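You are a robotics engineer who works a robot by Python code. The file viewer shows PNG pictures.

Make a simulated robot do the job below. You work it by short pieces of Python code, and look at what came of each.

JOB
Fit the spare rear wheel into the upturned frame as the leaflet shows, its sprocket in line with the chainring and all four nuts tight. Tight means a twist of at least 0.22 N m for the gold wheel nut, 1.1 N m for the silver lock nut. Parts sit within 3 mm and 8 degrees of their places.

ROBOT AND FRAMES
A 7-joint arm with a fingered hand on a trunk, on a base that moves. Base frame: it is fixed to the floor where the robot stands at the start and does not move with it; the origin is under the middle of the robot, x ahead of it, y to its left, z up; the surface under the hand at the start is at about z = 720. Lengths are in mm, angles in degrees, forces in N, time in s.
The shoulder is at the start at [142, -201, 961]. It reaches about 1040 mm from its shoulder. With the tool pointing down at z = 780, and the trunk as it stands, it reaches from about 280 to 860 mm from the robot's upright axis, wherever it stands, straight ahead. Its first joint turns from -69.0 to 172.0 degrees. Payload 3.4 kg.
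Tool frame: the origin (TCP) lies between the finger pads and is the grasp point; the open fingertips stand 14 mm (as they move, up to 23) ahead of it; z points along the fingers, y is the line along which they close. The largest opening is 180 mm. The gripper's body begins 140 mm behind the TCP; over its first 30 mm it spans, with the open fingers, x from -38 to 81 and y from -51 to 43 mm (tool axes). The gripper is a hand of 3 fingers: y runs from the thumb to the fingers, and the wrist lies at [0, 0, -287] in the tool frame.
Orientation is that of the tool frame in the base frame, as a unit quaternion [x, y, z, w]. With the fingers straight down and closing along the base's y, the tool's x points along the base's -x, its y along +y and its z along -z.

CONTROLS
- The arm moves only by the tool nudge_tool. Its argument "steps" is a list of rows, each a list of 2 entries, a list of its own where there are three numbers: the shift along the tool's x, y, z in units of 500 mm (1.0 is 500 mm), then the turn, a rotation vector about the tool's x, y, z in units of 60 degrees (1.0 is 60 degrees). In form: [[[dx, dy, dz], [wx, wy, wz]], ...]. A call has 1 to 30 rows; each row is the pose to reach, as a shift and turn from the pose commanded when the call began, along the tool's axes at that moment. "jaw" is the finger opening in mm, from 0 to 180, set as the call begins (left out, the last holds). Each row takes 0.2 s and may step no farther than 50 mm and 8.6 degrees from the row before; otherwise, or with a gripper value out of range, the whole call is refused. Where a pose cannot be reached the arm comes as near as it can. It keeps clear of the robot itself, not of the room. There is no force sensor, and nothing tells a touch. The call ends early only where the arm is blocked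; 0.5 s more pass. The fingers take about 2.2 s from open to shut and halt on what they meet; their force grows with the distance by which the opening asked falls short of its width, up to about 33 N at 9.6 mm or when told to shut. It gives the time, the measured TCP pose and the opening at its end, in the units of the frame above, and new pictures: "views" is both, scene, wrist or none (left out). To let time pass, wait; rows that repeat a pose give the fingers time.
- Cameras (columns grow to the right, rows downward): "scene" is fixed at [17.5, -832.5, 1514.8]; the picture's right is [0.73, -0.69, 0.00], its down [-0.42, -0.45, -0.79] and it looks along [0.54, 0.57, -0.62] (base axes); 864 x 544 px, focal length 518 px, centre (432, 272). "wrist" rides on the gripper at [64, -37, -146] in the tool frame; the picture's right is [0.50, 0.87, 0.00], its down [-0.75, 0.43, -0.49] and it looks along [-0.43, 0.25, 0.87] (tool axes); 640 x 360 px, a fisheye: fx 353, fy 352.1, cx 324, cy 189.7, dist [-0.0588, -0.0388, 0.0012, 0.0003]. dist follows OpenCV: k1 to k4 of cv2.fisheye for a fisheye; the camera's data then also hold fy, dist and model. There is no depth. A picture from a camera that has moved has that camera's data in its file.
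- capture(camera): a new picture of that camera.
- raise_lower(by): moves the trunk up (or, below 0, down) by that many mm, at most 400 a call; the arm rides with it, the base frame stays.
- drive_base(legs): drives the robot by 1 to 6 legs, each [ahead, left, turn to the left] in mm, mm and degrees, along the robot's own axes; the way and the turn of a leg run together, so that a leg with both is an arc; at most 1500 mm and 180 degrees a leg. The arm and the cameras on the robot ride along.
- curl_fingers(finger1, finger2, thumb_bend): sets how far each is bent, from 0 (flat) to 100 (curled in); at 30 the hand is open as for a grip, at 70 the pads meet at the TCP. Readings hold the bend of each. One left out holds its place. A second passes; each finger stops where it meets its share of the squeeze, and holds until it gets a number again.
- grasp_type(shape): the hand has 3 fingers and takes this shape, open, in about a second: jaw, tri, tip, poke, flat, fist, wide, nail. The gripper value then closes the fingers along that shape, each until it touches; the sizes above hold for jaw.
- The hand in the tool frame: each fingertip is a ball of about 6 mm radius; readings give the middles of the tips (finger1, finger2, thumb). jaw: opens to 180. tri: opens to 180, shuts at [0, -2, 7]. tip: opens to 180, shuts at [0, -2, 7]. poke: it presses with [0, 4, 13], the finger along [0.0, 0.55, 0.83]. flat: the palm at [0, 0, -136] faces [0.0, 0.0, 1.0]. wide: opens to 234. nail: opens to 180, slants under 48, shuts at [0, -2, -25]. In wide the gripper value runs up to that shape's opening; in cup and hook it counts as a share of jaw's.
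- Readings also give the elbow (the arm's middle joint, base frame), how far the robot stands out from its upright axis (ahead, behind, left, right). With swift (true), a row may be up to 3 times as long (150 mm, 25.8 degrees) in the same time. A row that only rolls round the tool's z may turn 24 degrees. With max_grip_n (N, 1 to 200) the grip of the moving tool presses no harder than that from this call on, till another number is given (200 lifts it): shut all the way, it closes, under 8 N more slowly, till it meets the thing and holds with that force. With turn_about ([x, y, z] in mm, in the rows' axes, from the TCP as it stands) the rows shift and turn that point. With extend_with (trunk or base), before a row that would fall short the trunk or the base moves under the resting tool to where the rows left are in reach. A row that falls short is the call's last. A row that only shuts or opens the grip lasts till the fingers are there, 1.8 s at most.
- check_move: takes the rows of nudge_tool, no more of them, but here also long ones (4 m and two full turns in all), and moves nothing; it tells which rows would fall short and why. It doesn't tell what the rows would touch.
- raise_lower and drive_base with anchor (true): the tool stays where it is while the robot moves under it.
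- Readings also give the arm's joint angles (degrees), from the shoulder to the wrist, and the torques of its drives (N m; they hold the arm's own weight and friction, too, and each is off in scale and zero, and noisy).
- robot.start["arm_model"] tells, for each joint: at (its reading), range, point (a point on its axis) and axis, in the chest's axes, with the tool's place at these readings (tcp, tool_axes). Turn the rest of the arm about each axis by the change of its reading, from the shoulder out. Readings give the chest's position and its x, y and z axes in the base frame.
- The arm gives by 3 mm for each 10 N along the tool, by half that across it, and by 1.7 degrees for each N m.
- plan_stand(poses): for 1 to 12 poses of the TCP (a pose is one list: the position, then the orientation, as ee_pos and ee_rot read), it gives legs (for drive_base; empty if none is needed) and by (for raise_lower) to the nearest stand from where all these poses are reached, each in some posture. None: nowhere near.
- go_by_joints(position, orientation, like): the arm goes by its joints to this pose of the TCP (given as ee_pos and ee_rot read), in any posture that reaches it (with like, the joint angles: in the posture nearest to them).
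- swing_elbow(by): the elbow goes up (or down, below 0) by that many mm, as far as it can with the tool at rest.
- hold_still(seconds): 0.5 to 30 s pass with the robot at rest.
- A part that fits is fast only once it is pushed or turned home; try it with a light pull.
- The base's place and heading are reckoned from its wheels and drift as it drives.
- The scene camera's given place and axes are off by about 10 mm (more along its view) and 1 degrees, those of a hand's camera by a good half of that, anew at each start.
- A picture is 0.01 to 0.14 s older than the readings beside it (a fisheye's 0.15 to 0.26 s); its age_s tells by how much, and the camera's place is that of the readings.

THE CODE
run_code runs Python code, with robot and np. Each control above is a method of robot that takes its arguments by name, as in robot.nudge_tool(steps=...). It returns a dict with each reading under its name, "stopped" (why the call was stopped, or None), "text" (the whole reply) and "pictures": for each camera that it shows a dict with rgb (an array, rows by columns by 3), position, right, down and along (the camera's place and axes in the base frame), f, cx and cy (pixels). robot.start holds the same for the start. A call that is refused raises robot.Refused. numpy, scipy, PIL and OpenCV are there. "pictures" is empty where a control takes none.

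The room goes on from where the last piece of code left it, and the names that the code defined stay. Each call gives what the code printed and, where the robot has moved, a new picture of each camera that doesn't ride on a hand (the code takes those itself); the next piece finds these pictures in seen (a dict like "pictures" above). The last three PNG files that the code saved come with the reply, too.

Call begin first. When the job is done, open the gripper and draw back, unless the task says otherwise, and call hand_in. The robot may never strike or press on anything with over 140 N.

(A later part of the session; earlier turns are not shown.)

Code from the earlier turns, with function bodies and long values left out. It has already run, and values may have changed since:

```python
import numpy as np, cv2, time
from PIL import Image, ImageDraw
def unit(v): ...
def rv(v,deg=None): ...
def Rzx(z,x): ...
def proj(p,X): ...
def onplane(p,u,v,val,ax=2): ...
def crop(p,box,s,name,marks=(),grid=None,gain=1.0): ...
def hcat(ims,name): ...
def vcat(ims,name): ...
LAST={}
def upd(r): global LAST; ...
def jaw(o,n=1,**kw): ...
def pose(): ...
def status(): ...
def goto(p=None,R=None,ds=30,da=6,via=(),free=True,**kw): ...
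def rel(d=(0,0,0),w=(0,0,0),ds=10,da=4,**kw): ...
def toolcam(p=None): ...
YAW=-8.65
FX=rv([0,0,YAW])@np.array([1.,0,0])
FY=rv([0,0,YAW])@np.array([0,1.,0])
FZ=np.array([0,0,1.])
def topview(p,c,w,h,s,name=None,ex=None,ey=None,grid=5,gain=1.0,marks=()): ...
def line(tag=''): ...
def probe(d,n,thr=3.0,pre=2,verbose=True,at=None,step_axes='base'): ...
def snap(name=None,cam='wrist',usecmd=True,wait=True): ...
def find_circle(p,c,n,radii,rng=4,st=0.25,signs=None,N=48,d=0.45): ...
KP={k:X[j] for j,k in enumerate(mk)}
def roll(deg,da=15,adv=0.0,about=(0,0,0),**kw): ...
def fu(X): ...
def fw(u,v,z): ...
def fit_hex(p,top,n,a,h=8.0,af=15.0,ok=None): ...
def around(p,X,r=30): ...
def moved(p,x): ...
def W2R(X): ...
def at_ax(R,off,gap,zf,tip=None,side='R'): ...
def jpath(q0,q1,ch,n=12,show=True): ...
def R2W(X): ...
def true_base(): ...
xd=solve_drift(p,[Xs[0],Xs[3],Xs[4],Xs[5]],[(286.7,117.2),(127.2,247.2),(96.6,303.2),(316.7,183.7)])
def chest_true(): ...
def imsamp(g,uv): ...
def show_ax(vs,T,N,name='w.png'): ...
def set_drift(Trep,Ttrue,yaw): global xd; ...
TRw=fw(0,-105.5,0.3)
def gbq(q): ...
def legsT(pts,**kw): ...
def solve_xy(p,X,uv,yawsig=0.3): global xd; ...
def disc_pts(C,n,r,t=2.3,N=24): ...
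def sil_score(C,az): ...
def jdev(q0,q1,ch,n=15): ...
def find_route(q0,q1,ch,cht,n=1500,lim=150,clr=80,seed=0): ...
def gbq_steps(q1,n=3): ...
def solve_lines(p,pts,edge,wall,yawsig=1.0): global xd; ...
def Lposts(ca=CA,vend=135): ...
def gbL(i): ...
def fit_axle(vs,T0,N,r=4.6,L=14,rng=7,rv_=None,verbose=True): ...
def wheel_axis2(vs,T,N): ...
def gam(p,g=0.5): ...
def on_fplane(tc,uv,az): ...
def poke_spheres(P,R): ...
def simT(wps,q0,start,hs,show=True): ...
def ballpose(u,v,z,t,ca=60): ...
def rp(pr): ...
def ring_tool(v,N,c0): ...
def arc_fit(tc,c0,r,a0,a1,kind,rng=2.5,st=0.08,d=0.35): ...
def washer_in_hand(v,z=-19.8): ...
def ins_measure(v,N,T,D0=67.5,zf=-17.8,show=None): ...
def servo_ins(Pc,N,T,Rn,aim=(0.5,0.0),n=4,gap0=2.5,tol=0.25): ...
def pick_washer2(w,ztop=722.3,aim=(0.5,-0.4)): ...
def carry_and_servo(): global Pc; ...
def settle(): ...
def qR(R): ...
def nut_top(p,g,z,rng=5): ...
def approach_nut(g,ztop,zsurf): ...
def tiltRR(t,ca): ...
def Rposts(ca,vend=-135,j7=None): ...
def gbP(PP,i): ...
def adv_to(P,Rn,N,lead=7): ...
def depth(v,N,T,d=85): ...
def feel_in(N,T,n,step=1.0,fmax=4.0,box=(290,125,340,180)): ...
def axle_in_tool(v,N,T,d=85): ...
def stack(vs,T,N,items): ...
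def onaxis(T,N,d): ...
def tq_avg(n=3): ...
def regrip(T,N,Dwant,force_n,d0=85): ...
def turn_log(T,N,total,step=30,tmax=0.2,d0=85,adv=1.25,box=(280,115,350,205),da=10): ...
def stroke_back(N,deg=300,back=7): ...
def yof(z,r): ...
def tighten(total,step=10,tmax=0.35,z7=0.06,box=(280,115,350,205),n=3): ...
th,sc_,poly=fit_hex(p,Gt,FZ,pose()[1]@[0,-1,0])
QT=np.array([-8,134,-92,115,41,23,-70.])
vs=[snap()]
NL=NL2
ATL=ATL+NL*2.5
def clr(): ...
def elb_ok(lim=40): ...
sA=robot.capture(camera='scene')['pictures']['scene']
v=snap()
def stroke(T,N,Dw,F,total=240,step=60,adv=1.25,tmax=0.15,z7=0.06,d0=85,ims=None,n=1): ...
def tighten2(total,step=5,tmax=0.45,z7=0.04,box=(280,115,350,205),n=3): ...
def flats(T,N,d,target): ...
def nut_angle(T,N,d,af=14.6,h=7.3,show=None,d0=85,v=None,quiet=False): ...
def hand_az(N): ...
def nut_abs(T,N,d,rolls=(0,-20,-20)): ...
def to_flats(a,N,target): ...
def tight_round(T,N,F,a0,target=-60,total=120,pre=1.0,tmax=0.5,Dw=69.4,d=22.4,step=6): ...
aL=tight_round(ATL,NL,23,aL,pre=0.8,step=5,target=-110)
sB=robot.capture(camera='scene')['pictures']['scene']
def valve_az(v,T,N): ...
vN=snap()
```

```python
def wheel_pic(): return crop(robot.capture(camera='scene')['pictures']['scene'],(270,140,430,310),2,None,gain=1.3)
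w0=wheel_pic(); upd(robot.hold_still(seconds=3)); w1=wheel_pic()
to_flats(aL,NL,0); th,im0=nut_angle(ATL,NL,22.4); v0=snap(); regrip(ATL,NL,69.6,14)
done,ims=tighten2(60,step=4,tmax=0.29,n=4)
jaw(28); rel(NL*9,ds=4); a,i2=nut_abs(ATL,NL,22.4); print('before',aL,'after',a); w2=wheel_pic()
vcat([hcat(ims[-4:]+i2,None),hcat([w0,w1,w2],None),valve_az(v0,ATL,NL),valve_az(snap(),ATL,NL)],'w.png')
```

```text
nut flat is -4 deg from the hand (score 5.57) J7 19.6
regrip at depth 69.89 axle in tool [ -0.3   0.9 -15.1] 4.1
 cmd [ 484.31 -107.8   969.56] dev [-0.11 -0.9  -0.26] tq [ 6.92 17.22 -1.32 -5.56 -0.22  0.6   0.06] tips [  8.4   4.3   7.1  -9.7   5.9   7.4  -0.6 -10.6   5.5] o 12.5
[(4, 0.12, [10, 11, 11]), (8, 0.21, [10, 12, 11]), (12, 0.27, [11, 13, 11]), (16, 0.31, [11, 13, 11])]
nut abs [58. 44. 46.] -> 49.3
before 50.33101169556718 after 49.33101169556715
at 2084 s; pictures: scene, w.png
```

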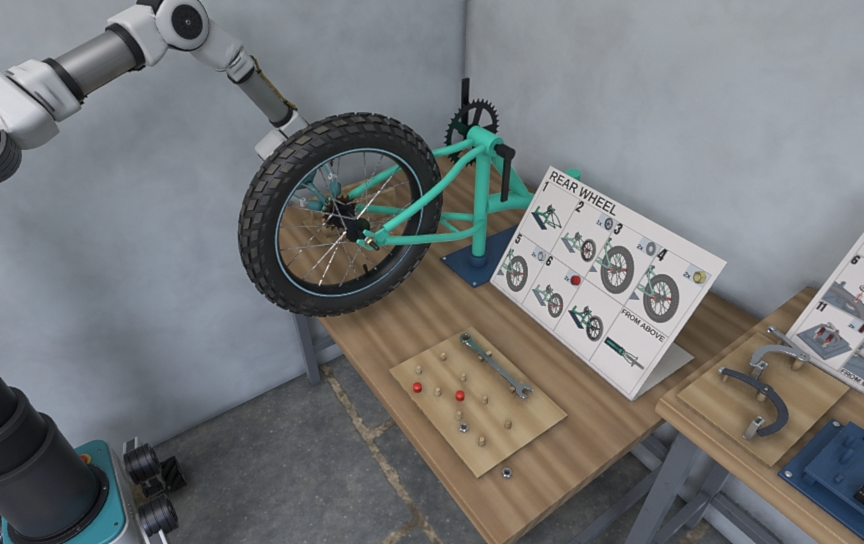

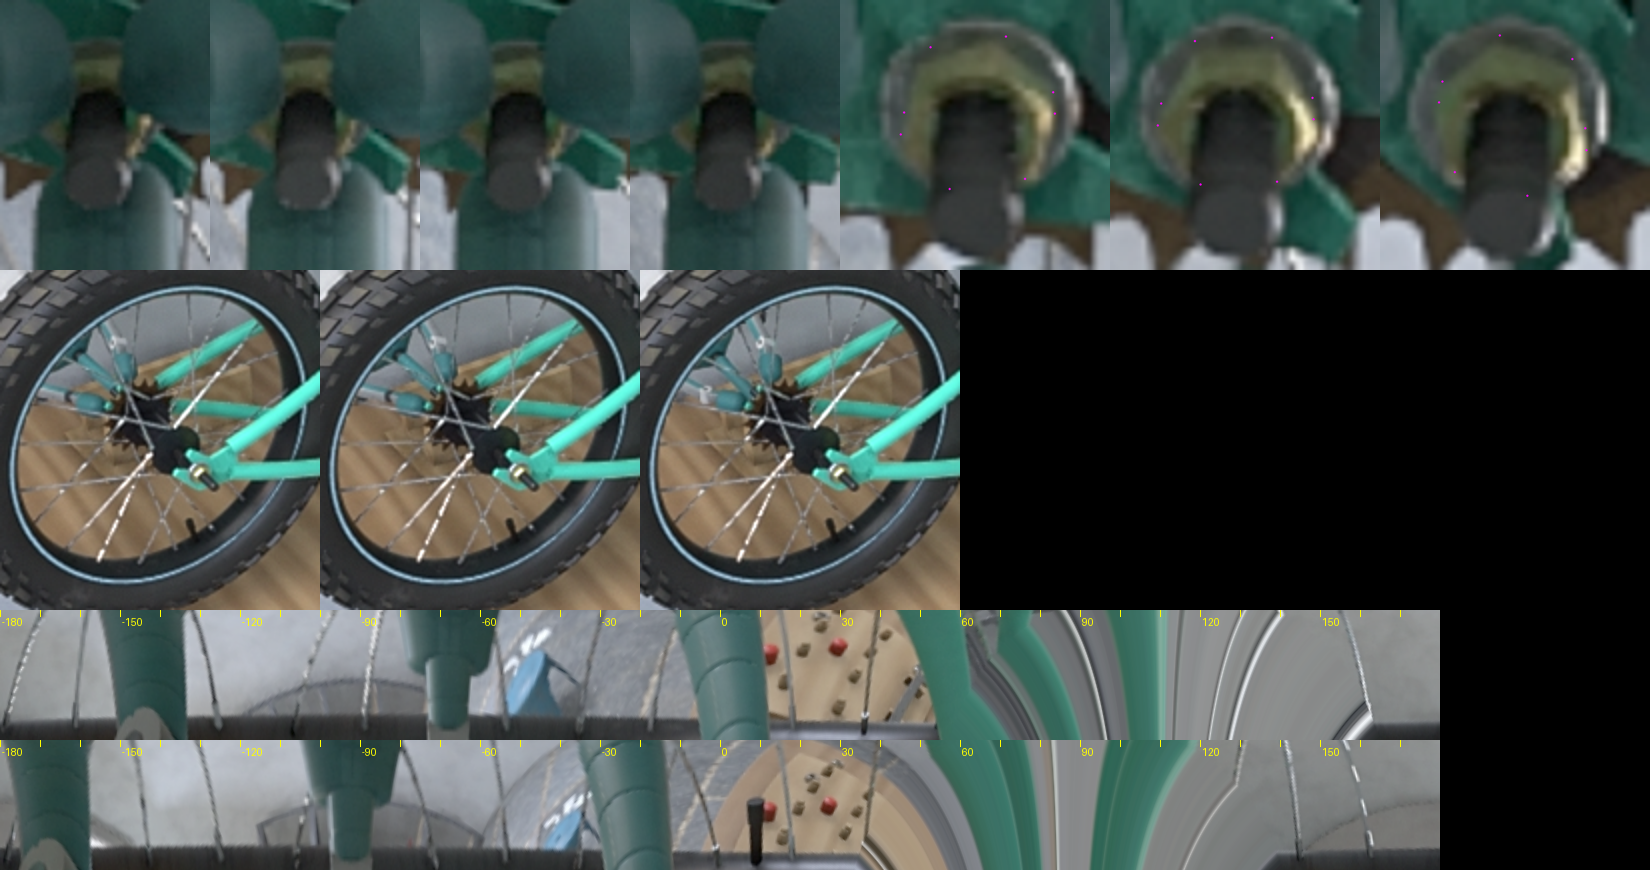

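```python
LP=Lposts(ca=-60,vend=140)
rel(NL*20,ds=7); roll(LP[3][0][6]-LAST['joint angles'][6],da=20); rel(NL*20,ds=7); clr(); print(np.round(fu(R2W(pose()[0])),1))
q=np.array(LAST['joint angles'])
for i in (2,1,0):
    d=jpath(q,LP[i][0],chest_true(),n=6,show=False); print(i,{k:(round(v[0]),v[1]) for k,v in d.items()}); q=LP[i][0]
jaw(14)
for i in (2,1,0): gbL(i)
d=jpath(np.array(LAST['joint angles']),QT,chest_true(),n=6,show=False); print({k:(round(v[0]),v[1]) for k,v in d.items()})
gbq(QT); p=snap(); pm=moved(p,xd); KP['standc']=fw(44,286,728-969.6); crop(p,(0,0,640,360),2,'w.png',marks=[proj(pm,KP['standc'])]); PL_REF=pm; print(true_base())
```

```text
{'palm': (74, 'wall'), 'cam': (173, 'stand'), 'fing': (63, 'wheel'), 'upper': (138, 'wall'), 'elbow': (96, 'wall'), 'fore': (74, 'wall'), 'wrist': (71, 'wall')} elbow [-162.  353.  323.]
[  0.3 137.6   0.3]
2 {'palm': (72, 'wall'), 'cam': (164, 'wheel'), 'fing': (48, 'wheel'), 'upper': (138, 'wall'), 'elbow': (96, 'wall'), 'fore': (73, 'wall'), 'wrist': (65, 'wall')}
1 {'palm': (95, 'wall'), 'cam': (121, 'wheel'), 'fing': (34, 'wheel'), 'upper': (178, 'wall'), 'elbow': (134, 'wall'), 'fore': (96, 'wall'), 'wrist': (77, 'wall')}
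0 {'palm': (78, 'wheel'), 'cam': (80, 'wheel'), 'fing': (34, 'wheel'), 'upper': (196, 'wall'), 'elbow': (152, 'wall'), 'fore': (121, 'wheel'), 'wrist': (101, 'wheel')}
t 2090.7 pos [486.3 -29.8 925.2] z [-0.18 -0.8  -0.57] y [-0.91 -0.09  0.41] dev [0.36 0.14 0.67] [-0.08  0.18 -0.02] open 15.1 q [-15.5, 129.6, -64.8, 90.3, -56.3, 71.2, 23.1] elbow [341.3, 149.8, 1396.4]
t 2092.2 pos [489.5   9.3 863.7] z [-0.09 -0.4  -0.91] y [-0.95 -0.25  0.21] dev [-0.24 -0.89 -0.83] [-0.29  0.1  -0.25] open 15.1 q [-10.3, 135.9, -82.4, 102.0, -24.6, 37.8, -3.7] elbow [313.8, 134.9, 1428.9]
t 2094.4 pos [506.3  34.4 799.8] z [-0.01 -0.   -1.  ] y [-0.95 -0.3   0.01] dev [0.93 0.02 0.27] [-0.05  0.32  0.1 ] open 15.1 q [-8.1, 130.4, -93.2, 112.7, 40.3, 23.3, -69.6] elbow [331.8, 107.5, 1411.1]
{'palm': (73, 'wheel'), 'cam': (74, 'wheel'), 'fing': (53, 'stand'), 'upper': (222, 'wall'), 'elbow': (178, 'wall'), 'fore': (119, 'wheel'), 'wrist': (98, 'wheel')}
t 2095.3 pos [503.9  48.5 822.4] z [ 0.03  0.02 -1.  ] y [-0.95 -0.31 -0.03] dev [-1.11  0.46 -1.45] [ 0.05 -0.02 -0.2 ] open 15.1 q [-5.6, 134.2, -93.4, 115.6, 39.1, 21.9, -69.1] elbow [315.5, 104.4, 1429.3]
[-709.3  173.8   82. ]
at 2096 s; pictures: scene, w.png
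```

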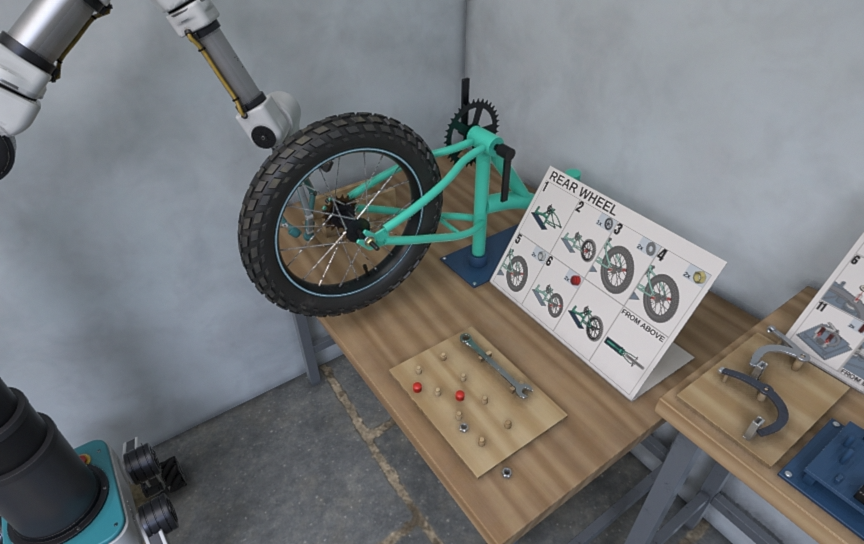

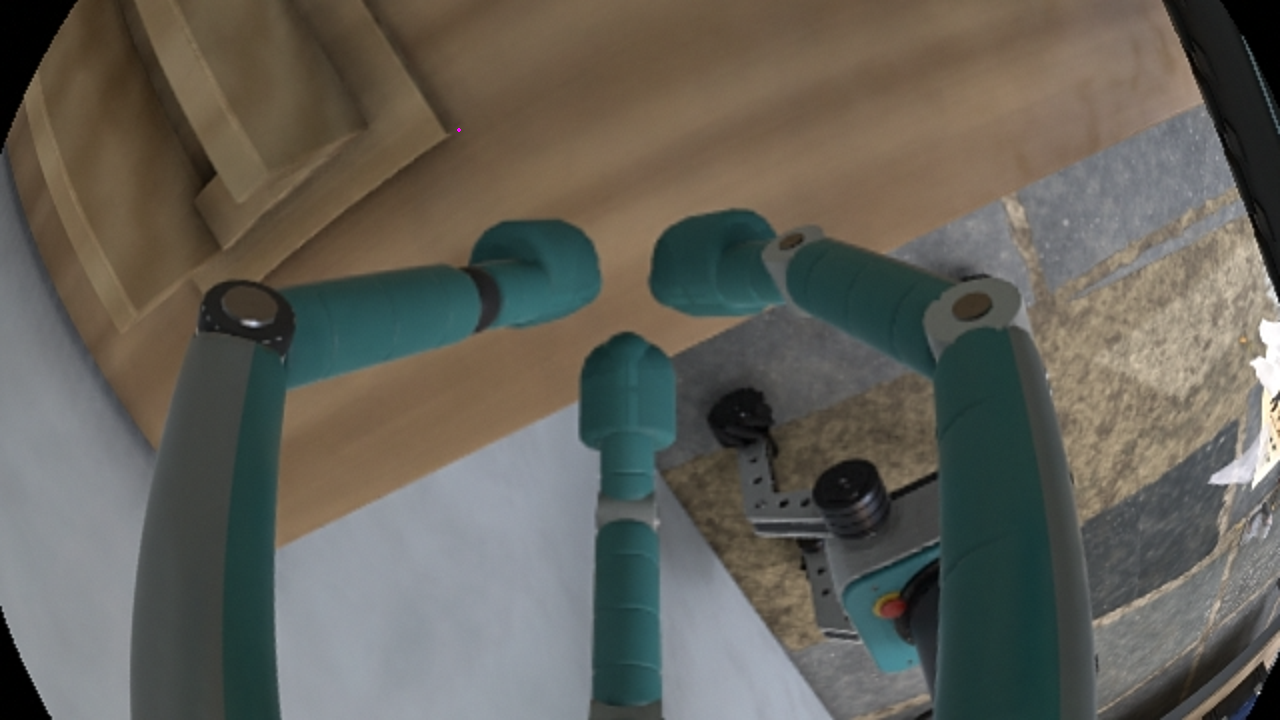

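```python
KP['standc']=onplane(pm,225,67.5,728); print(np.round(fu(KP['standc']),1))
tb=true_base(); r=legsT([(-1085,tb[1]),(-1085,-389),(-725,-389)]); print(r['stopped']); settle(); p=snap(); pm=moved(p,xd)
names=['capA','capB','silvAtop','silvBtop','ring','bc1','bc2','bc3','peg']
crop(p,(0,0,640,360),2,'w.png',marks=[proj(pm,KP[k]) for k in names]); print({k:np.round(proj(pm,KP[k]),1) for k in names})
```

```text
[  43.8  289.5 -241.6]
base [-338.0, -429.1, 77.2] None
true base [-732.6 -403.5   81.1]
None
settle dev [-1.88  1.55  0.83]
{'capA': array([225.7,  48.7]), 'capB': array([202.7, 148.6]), 'silvAtop': array([320.3,  45.2]), 'silvBtop': array([441.4, -23.2]), 'ring': array([79. , 45.4]), 'bc1': array([445.9,  38.4]), 'bc2': array([58.7, 36.1]), 'bc3': array([162.5, 200.1]), 'peg': array([283.8,  55.7])}
at 2108 s; pictures: scene, w.png
```

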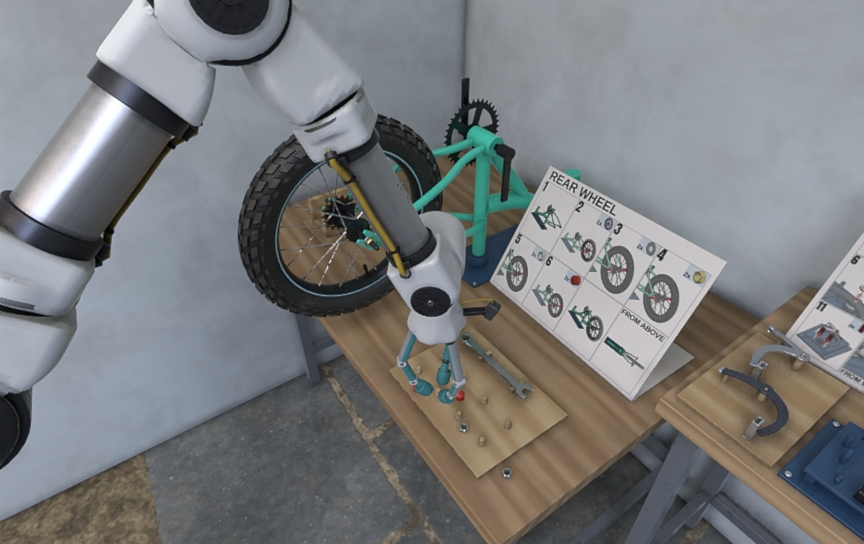

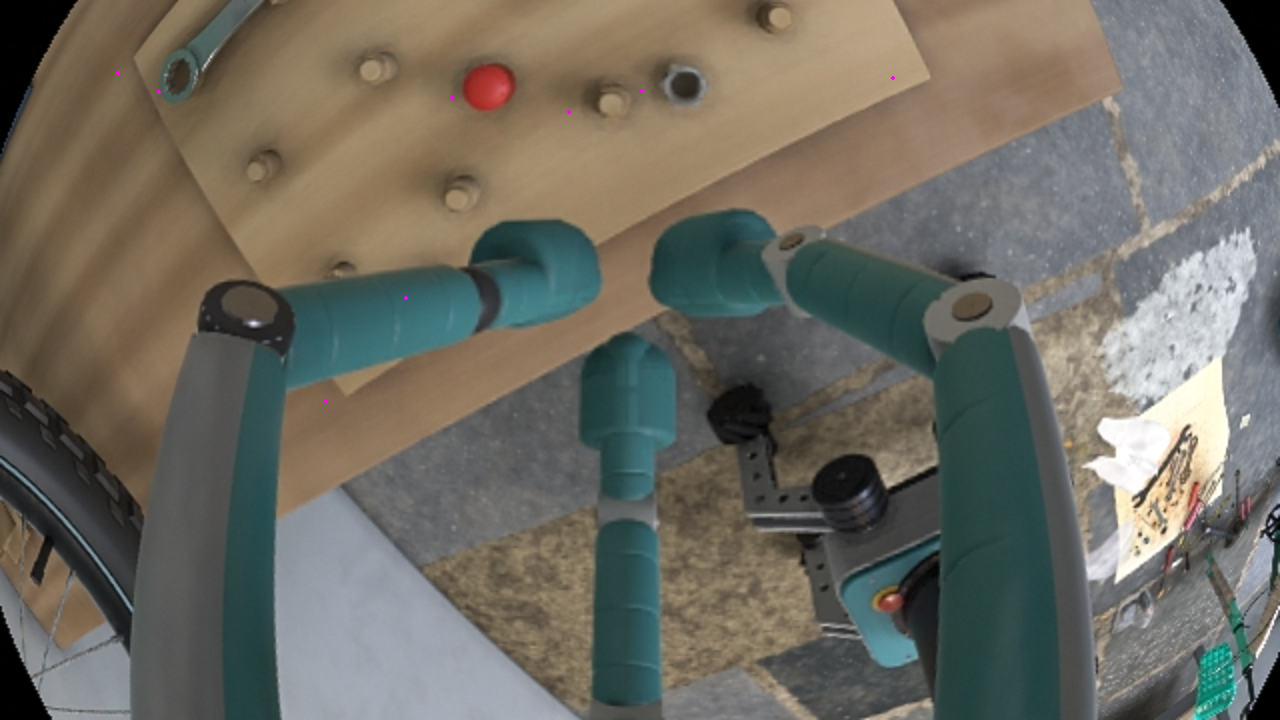

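```python
solve_xy(p,[KP[k] for k in ('capA','silvAtop','ring','bc1','bc2','bc3','peg')],[(244.5,43.5),(342,43),(89.5,38),(465,38.5),(68,29),(174,197),(305.5,51.5)],yawsig=1); print(true_base())
RP=Rposts(ca=-100); q=np.array(LAST['joint angles'])
for i in range(4):
    d=jpath(q,RP[i][0],chest_true(),n=6,show=False); print(i,np.round(RP[i][0]),min((round(v[0]),v[1],k) for k,v in d.items())); q=RP[i][0]
jaw(28)
for i in range(4): gbP(RP,i)
ATR=W2R(TRw); NR=-rv(xd[3:]).T@FY; vs=[snap()]
for d in (90,90): roll(d,da=20); vs.append(snap())
ATR=fit_axle(vs,ATR,NR,rng=5,rv_=3); NR,yw=wheel_axis2(vs,ATR,NR)
for v in vs: print(np.round(ring_tool(v,NR,ATR-NR*85)[0],2), np.round(v['R'].T@(ATR-v['P']),2))
show_ax(vs,ATR,NR)
```

```text
drift [ 6.17 82.62 -0.03  0.02 -0.01  4.19] res [0.6 0.8 0.2 0.7 1.1 0.9 0.3]
[-724.2 -397.2   81.2]
0 [  3. 126. -87.  96.  -3.  30. -46.] (108, 'table', 'fing')
1 [   6.  133.  -98.  109.   54.   40. -103.] (97, 'wheel', 'fing')
2 [  11.  128. -105.  110.   73.   67. -122.] (79, 'wheel', 'fing')
3 [  20.  113. -109.  103.   83.   93. -131.] (65, 'wheel', 'fing')
t 2110.1 pos [ 409.4 -472.3  810.1] z [-0.01 -0.   -1.  ] y [-0.8  -0.6   0.01] dev [ 1.28  0.28 -0.04] [-0.09  0.3  -0.24] open 28.6 q [4.4, 126.8, -87.7, 96.8, -4.2, 29.9, -44.7] elbow [190.4, -504.9, 1394.6]
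t 2112.0 pos [ 411.7 -437.8  875.3] z [ 0.1   0.46 -0.88] y [-0.78 -0.52 -0.36] dev [ 0.67 -0.48  0.17] [-0.04  0.17  0.01] open 28.6 q [9.5, 133.2, -99.3, 109.7, 51.4, 38.9, -101.7] elbow [158.5, -526.2, 1427.8]
t 2113.4 pos [ 417.5 -388.3  935.7] z [ 0.18  0.83 -0.53] y [-0.72 -0.25 -0.65] dev [ 0.22 -0.85  0.59] [0.11 0.19 0.12] open 28.6 q [14.0, 128.9, -106.5, 110.3, 71.4, 65.7, -121.3] elbow [171.8, -549.0, 1403.0]
t 2114.8 pos [ 429.3 -339.7  969.2] z [ 0.22  0.98 -0.  ] y [-0.63  0.14 -0.76] dev [ 0.91 -1.01 -0.49] [-0.17  0.31  0.13] open 28.6 q [20.1, 114.0, -109.5, 103.6, 82.4, 93.2, -131.1] elbow [213.2, -558.8, 1311.4]
axle tip [ 437.01 -309.88  969.39] moved [ 2.03  0.35 -0.6 ] score 8.88
axis yaw -12.89 pitch 0.01 dist 84.9 res 0.97
[  0.44  -1.35 115.15] [ 1.11 -1.   29.56]
[ -1.45  -0.81 114.85] [-1.09 -1.01 29.71]
[ -2.23   0.36 114.18] [-1.78  0.86 29.71]
at 2120 s; pictures: scene, w.png
```

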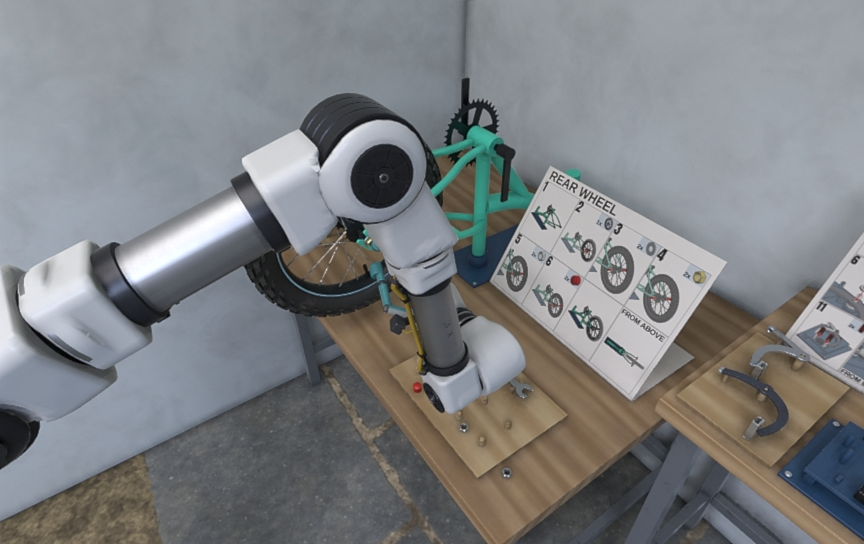

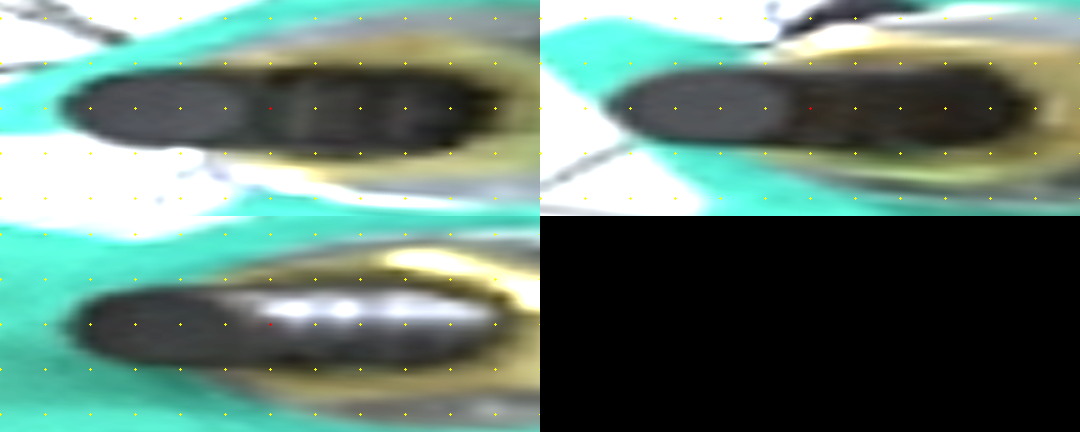

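```python
set_drift(ATR,TRw,YAW-yw)
z_=np.array([0.21,0.98,0]); x_=np.cross([-0.4,0.09,0.91],z_); a_=unit(np.cross(FZ,z_)); print('earlier flats at about',(np.degrees(np.arctan2(x_@np.cross(z_,a_),x_@a_))-1)%60)
Rn=Rzx(-NR,pose()[1][:,0]); adv_to(at_ax(Rn,(0,0.3),-7,0,tip=ATR),Rn,NR,lead=12); aR,i2=nut_abs(ATR,NR,22.4)
to_flats(aR,NR,-20); regrip(ATR,NR,69.6,14); done,ims=tighten2(60,step=4,tmax=0.29,n=4)
jaw(28); rel(NR*9,ds=4); a,i2=nut_abs(ATR,NR,22.4); print('before',aR,'after',a); aR=a; hcat(ims[-4:]+i2,'w.png')
```

```text
xd [ 3.94 82.44  0.51  0.    0.    4.24]
earlier flats at about 34.69899348805809
nut abs [30. 28. 30.] -> 29.3
regrip at depth 69.93 axle in tool [ -0.3   1.2 -15.1] 6.1
 cmd [ 440.53 -294.48  969.38] dev [ 0.67 -0.92  0.72] tq [-0.36 21.14  1.06 -3.9   0.31  0.9   0.09] tips [ 10.2   5.5   6.9 -11.    5.7   7.2   1.  -10.3   5.7] o 12.4
[(4, 0.04, [12, 11, 10]), (8, 0.11, [11, 11, 10]), (12, 0.16, [11, 11, 11]), (16, 0.23, [11, 12, 11]), (20, 0.26, [12, 11, 11]), (24, 0.07, [10, 11, 8])]
nut abs [41. 33. 31.] -> 35.2
before 29.34063636609844 after 35.24565576134259
at 2153 s; pictures: scene, w.png
```

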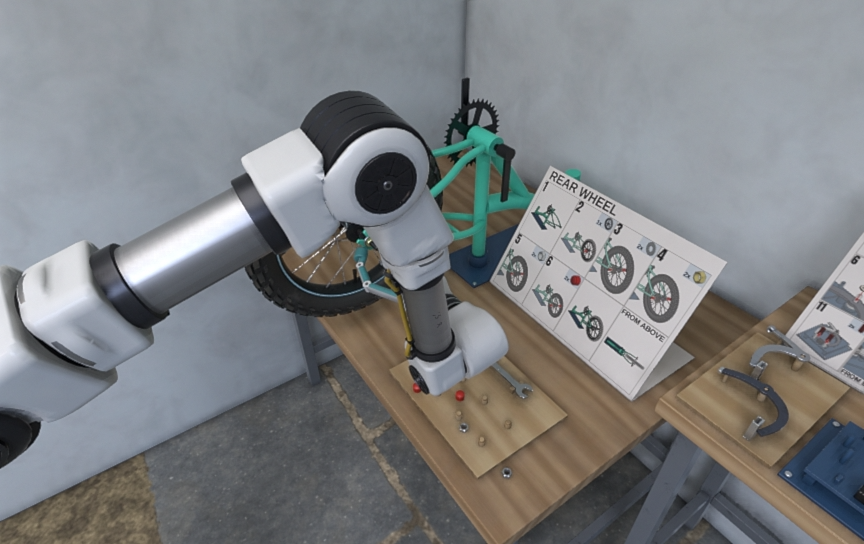

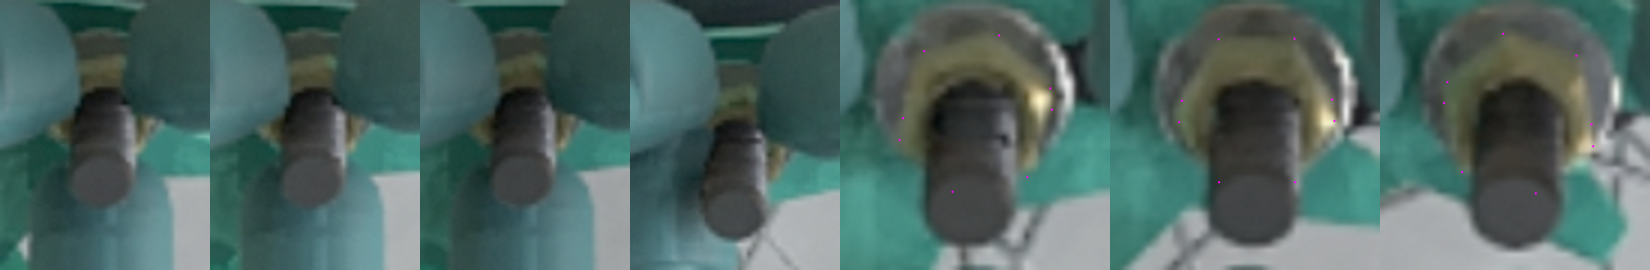

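```python
aR=tight_round(ATR,NR,23,32,pre=0.8,step=5,target=-20); aR=tight_round(ATR,NR,23,aR,pre=0.8,step=5,target=-80)
```

```text
regrip at depth 70.43 axle in tool [ -1.2  -0.2 -14.6] 6.0
 cmd [ 440.25 -295.71  969.38] dev [-0.95  1.01  0.52] tq [-0.18 21.87  1.97 -3.8   0.41  1.22  0.04] tips [  9.6   6.6   6.8 -10.    6.    7.1   0.  -10.9   7.1] o 10.3
 cmd [ 440.43 -294.93  969.38] dev [-0.53  0.13  0.32] tq [ 0.13 22.13  2.58 -4.63  0.68  1.53  0.09] tips [  9.8   5.9   7.1 -10.    6.6   5.4   0.3 -10.9   7.4] o 11.0
[(5, -0.0, [11, 11, 11]), (10, 0.09, [11, 11, 11]), (15, 0.18, [11, 10, 11]), (20, 0.29, [11, 11, 11]), (25, 0.42, [11, 10, 11]), (30, 0.56, [11, 10, 11])]
nut abs [44. 38. 38.] -> 40.0
hand turned 30 nut turned (mod 60) 8
regrip at depth 68.62 axle in tool [ -0.2   1.1 -16.4] 6.4
 cmd [ 440.58 -294.29  969.38] dev [0.22 0.59 0.82] tq [-0.93 20.89  1.96 -3.88  0.07  0.83  0.07] tips [  9.8   5.7   7.5 -10.1   5.8   6.8   0.5 -11.    7. ] o 12.1
 cmd [ 440.75 -293.51  969.38] dev [ 0.15 -0.09  0.92] tq [-0.92 21.29  1.94 -3.98  0.03  1.02  0.07] tips [  9.8   5.7   7.5 -10.1   5.8   6.8   0.2 -10.4   5.8] o 12.0
[(5, 0.1, [12, 10, 10]), (10, 0.21, [12, 11, 10]), (15, 0.32, [12, 11, 10]), (20, 0.41, [13, 11, 11]), (25, 0.07, [25, 26, 4])]
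nut abs [45. 39. 39.] -> 40.9
hand turned 25 nut turned (mod 60) 1
at 2202 s; pictures: scene, w.png
```

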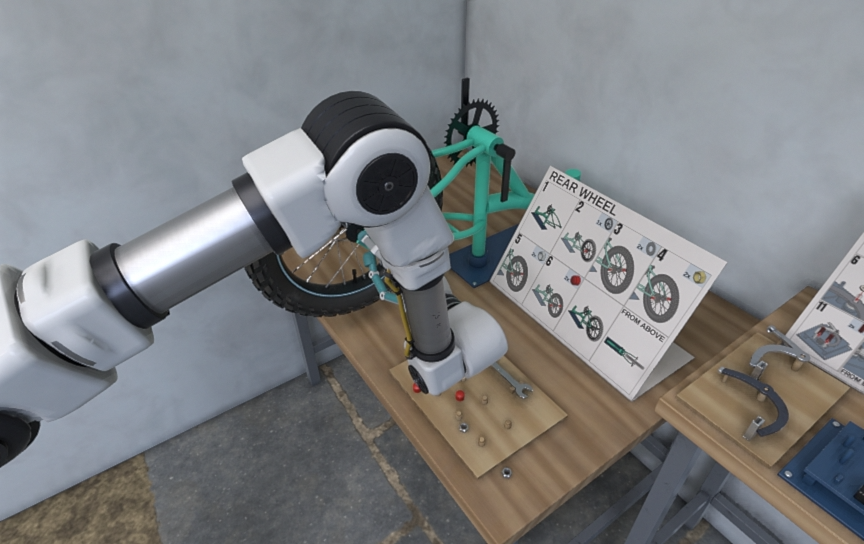

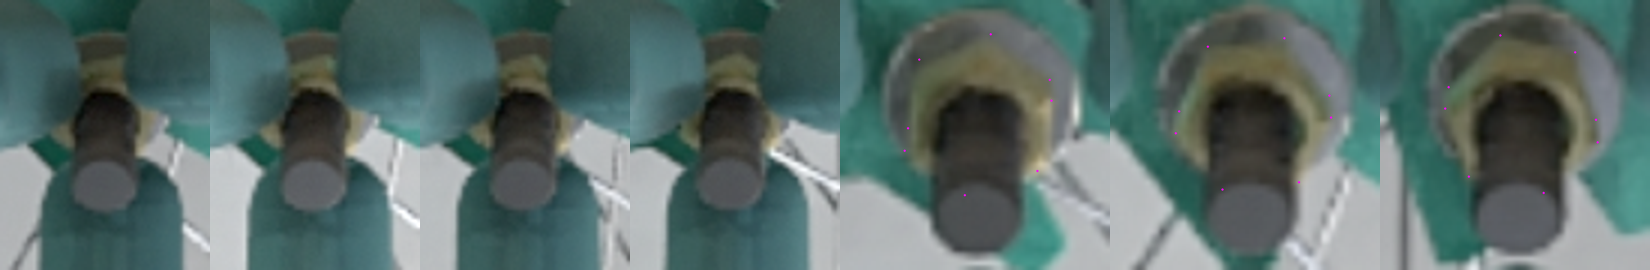

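```python
def leave_right(back=32):
    global RP
    rel(NR*back,ds=8); RP=Rposts(ca=-100); roll(RP[3][0][6]-LAST['joint angles'][6],da=20); print(np.round(fu(R2W(pose()[0])),1))
    for i in (2,1,0): gbP(RP,i)
leave_right(36)
g=W2R(KP['silvAtop']); Rg=pose()[1]; goto([g[0],g[1],800],Rg); goto([g[0],g[1],772],Rg,ds=10); p=snap()
hcat([crop(p,around(p,g,30),8,None,gain=1.2,marks=[proj(p,g)]),crop(p,(0,0,640,360),1.5,None)],'w.png')
```

```text
[  -0.  -133.7    0.3]
t 2206.2 pos [ 419.  -386.9  933.9] z [ 0.19  0.83 -0.53] y [-0.72 -0.25 -0.65] dev [-0.27  0.48 -0.59] [0.   0.02 0.07] open 28.7 q [12.7, 128.4, -105.9, 110.1, 72.3, 66.4, -121.7] elbow [174.5, -546.9, 1400.4]
t 2207.6 pos [ 412.9 -437.   874.5] z [ 0.1   0.46 -0.88] y [-0.78 -0.51 -0.36] dev [-0.09  0.23  0.01] [ 0.15  0.14 -0.19] open 28.7 q [9.8, 133.2, -99.3, 109.7, 51.7, 38.6, -101.8] elbow [161.2, -527.8, 1426.2]
t 2209.5 pos [ 410.3 -472.7  810.2] z [-0.01  0.   -1.  ] y [-0.8 -0.6  0. ] dev [ 0.25 -0.24  0.71] [ 0.05  0.36 -0.34] open 28.7 q [4.6, 126.7, -87.7, 96.6, -4.2, 30.0, -44.7] elbow [192.4, -507.5, 1393.5]
at 2213 s; pictures: scene, w.png
```

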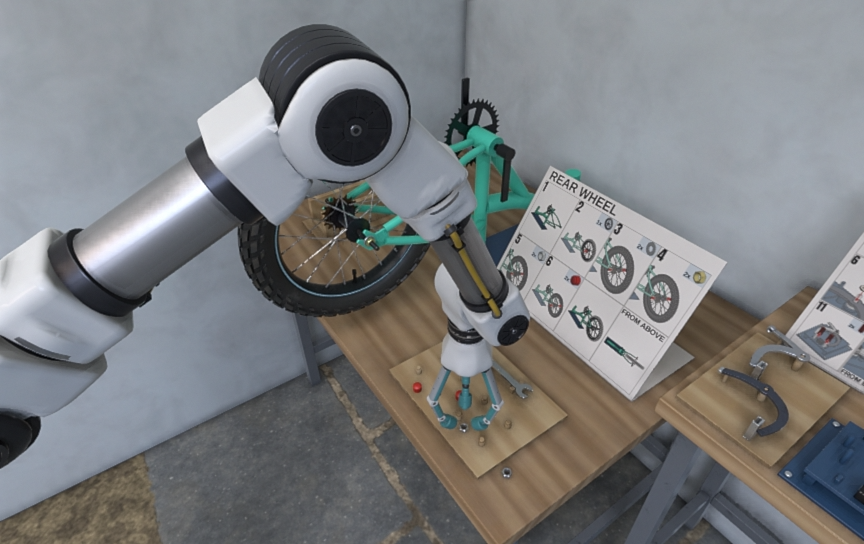

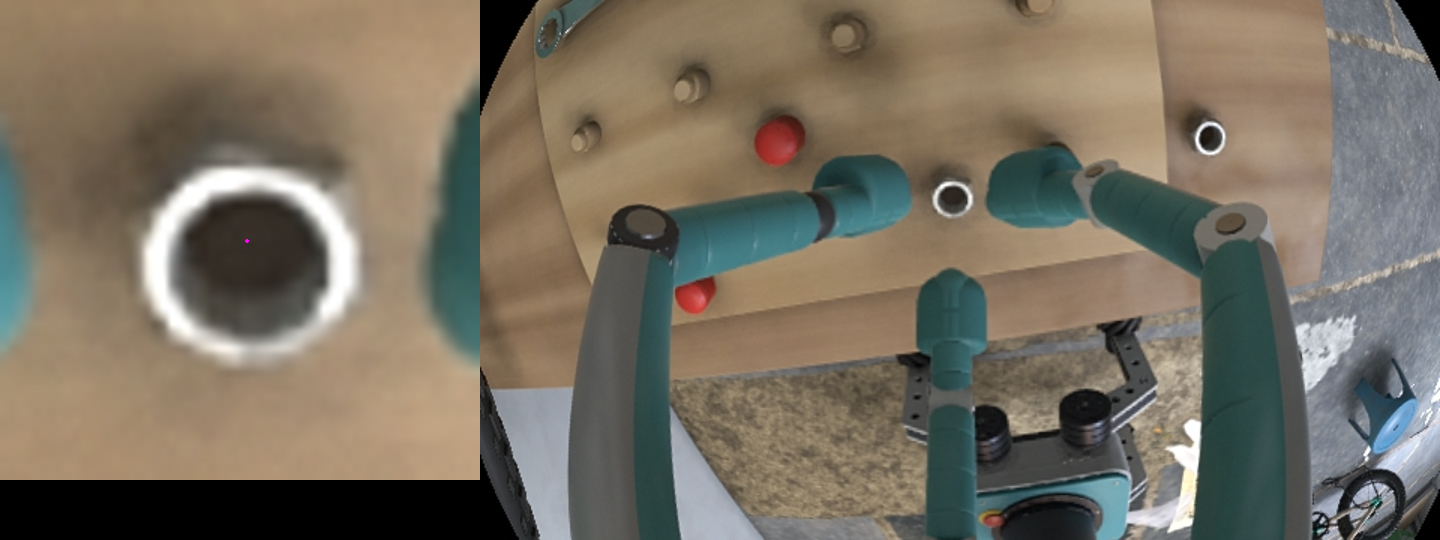

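```python
Rg=rv([0,0,-40])@pose()[1]; goto(None,Rg,da=8); p=snap(); Gt,s_=nut_top(p,g,735); th,sc_,poly=fit_hex(p,Gt,FZ,pose()[1]@[0,-1,0]); print(Gt,s_,th,sc_)
Rd=rv(xd[3:]).T
a=crop(p,around(p,Gt,28),8,None,marks=[proj(p,Gt)]+list(poly),gain=1.3)
b=topview(p,np.array([Gt[0],Gt[1],742.]),150,120,4,ex=-Rd@FY,ey=-Rd@FX,grid=10); hcat([a,b],'w.png'); status()
```

```text
[ 381.56 -563.18  735.  ] 8.463971242871027 24.0 0.9600464820861818
t 2214.9 pos [ 382.7 -563.3  772. ] z [-0.  0. -1.] y [-1.    0.05  0.  ] dev [-0.05 -0.1   0.  ] [0.   0.16 0.14] open 28.7 q [10.9, 124.2, -103.3, 100.7, 11.2, 23.5, -27.9] elbow [190.4, -538.0, 1378.4]
at 2215 s; pictures: scene, w.png
```

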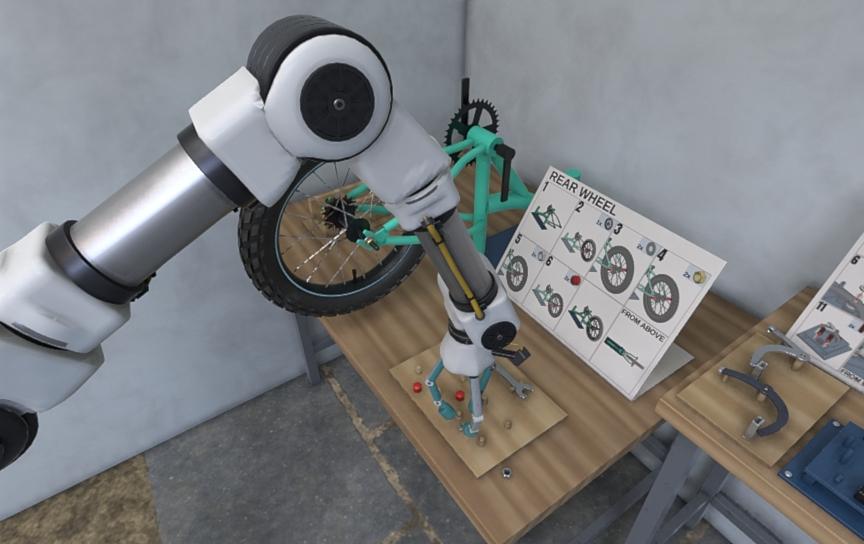

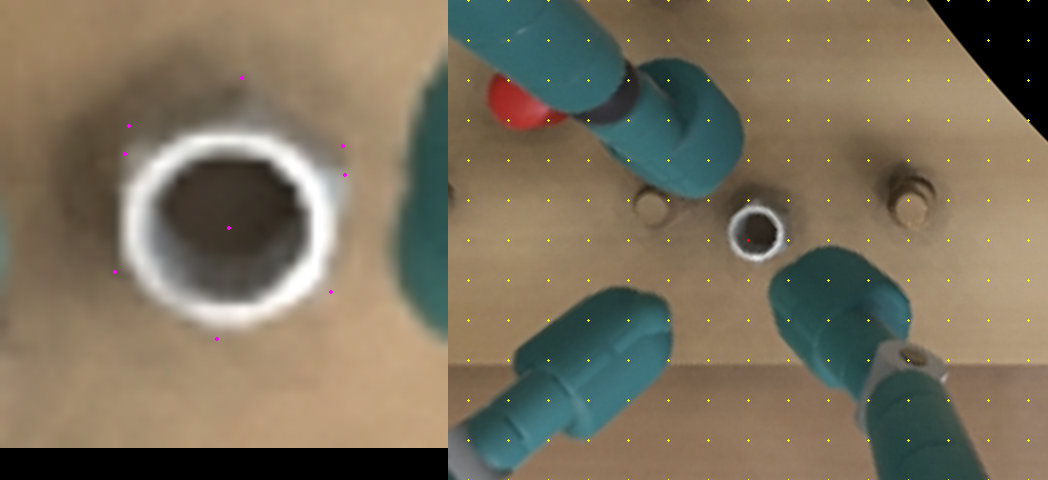

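```python
jaw(25); Rg=rv([0,0,4])@pose()[1]; goto([Gt[0],Gt[1],760],Rg,ds=6,free=False); p=snap(); Gt,s_=nut_top(p,Gt,735,3); print(Gt,s_)
d=(Gt-p['P'])*[1,1,0]; rel(d+[0,0,-5],ds=3); probe([0,0,-1.0],20,thr=2.0); rel([0,0,0.8]); p=snap()
c,s_=find_circle(toolcam(p),np.array([0,0,6.2]),[0,0,1],[5.3,7.2],rng=3,signs=[-1,1]); print('in tool',c,s_); line()
crop(p,(232,75,392,235),4,'w.png',gain=1.3)
```

```text
[ 380.95 -562.94  735.  ] 8.062569020399845
touch at [ 380.4  -563.35  741.  ] F [0.04 0.45 4.27] hist [-0.1, -0.6, 0.4, -1.2, -1.6, -1.3, 0.0, -1.8, 0.2, -0.8, -0.5, 4.3] dev [ 0.6  -0.65  1.4 ]
in tool [-0.36 -0.69  6.2 ] 8.493554945821453
 cmd [ 380.4  -563.35  741.8 ] dev [-0.    0.15  0.2 ] tq [-2.41 19.81 -0.13 -3.97  0.24  0.07  0.13] tips [ 16.5   8.6   7.2 -16.4   9.4   6.7   0.3 -18.1   6.9] o 24.9
at 2228 s; pictures: scene, w.png
```

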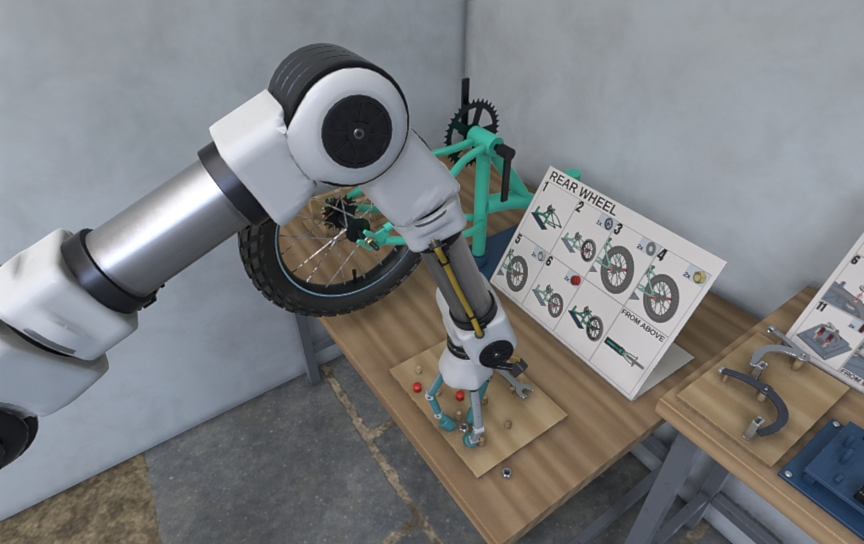

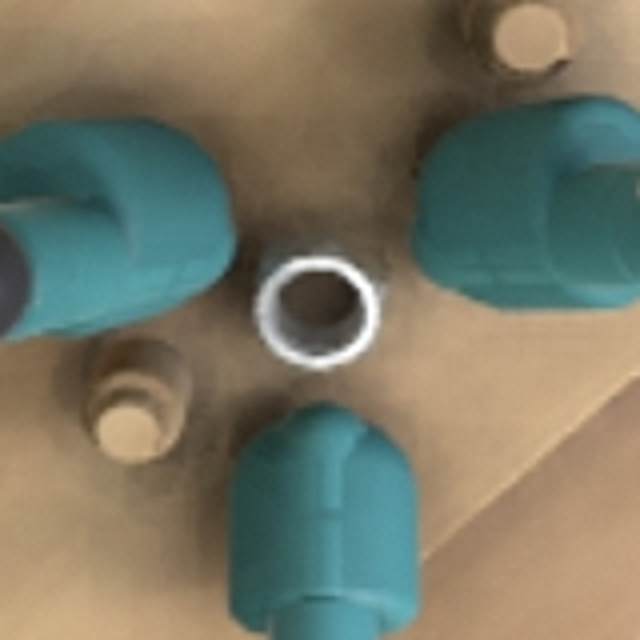

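```python
jaw(0,1,max_grip_n=5); p1=snap(); rel([0,0,0.8]); goto(None,rv([0,0,-19])@pose()[1],da=5,free=False); jaw(23); goto(None,rv([0,0,19])@pose()[1],da=5,free=False); rel([0,0,-0.8]); p2=snap()
c,s_=find_circle(toolcam(p2),np.array([0,0,6.2]),[0,0,1],[5.3,7.2],rng=3,signs=[-1,1]); print('in tool',c,s_)
th,sc_,poly=fit_hex(p2,p2['P']+p2['R']@c,FZ,pose()[1]@[0,-1,0]); print(th,sc_)
hcat([crop(x,(272,110,352,195),6,None,gain=1.3) for x in (p1,p2)],'w.png')
```

```text
in tool [-0.08  0.44  6.2 ] 8.921965363756012
-11.0 0.8970024108886729
at 2235 s; pictures: scene, w.png
```

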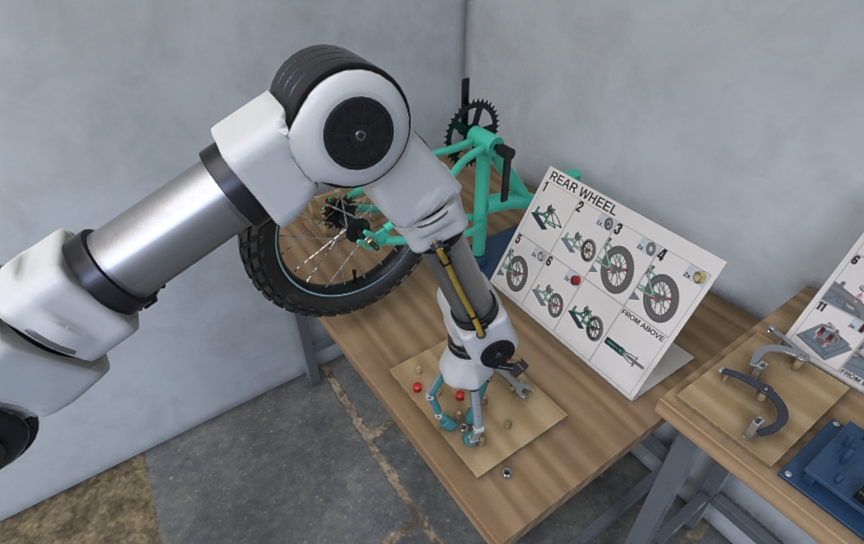

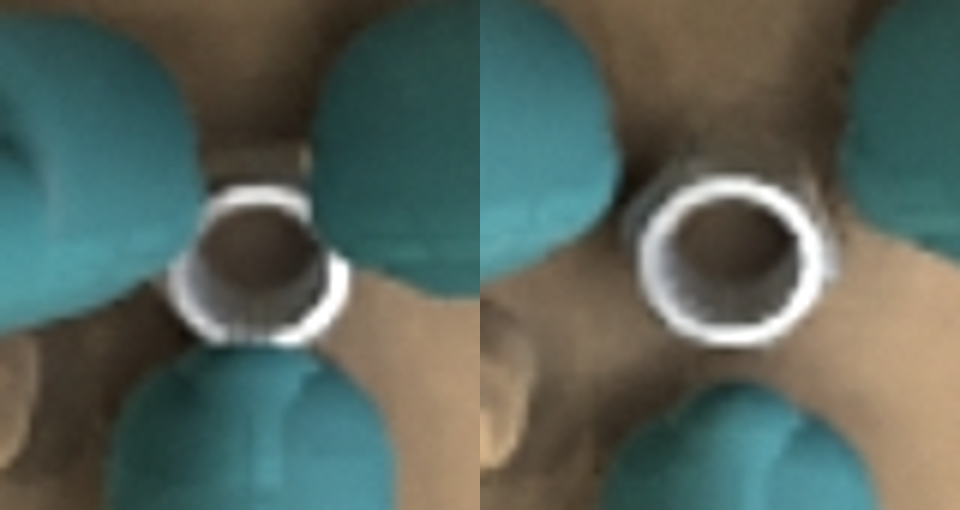

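```python
goto(None,rv([0,0,-12])@pose()[1],da=5,free=False); jaw(0,1,max_grip_n=6); line(); p1=snap()
rel([0,0,8],ds=4); rel([0,0,30],ds=8); p=snap(); line()
c,s_=find_circle(toolcam(p),np.array([0,0,6.2]),[0,0,1],[5.3,7.2],rng=3,signs=[-1,1]); print('in tool',c,s_); PN_REF=p
hcat([crop(x,(272,110,352,195),6,None,gain=1.3) for x in (p1,p)],'w.png')
```

```text
cmd [ 380.4  -563.35  741.8 ] dev [-0.6   0.45  1.2 ] tq [-1.72 19.57 -0.22 -4.96  0.54 -0.5   0.06] tips [ 10.8   6.8   7.8 -11.8   6.9   6.5  -0.5 -11.3   7. ] o 9.4
 cmd [ 380.4  -563.35  779.8 ] dev [ 0.3  -0.35 -0.3 ] tq [-1.12 20.52 -0.51 -5.34  0.55 -0.01  0.08] tips [ 10.7   5.6   7.  -10.4   6.5   7.5  -0.3 -10.6   7. ] o 11.8
in tool [-0.6   2.02  6.2 ] 3.4515890534155957
at 2240 s; pictures: scene, w.png
```

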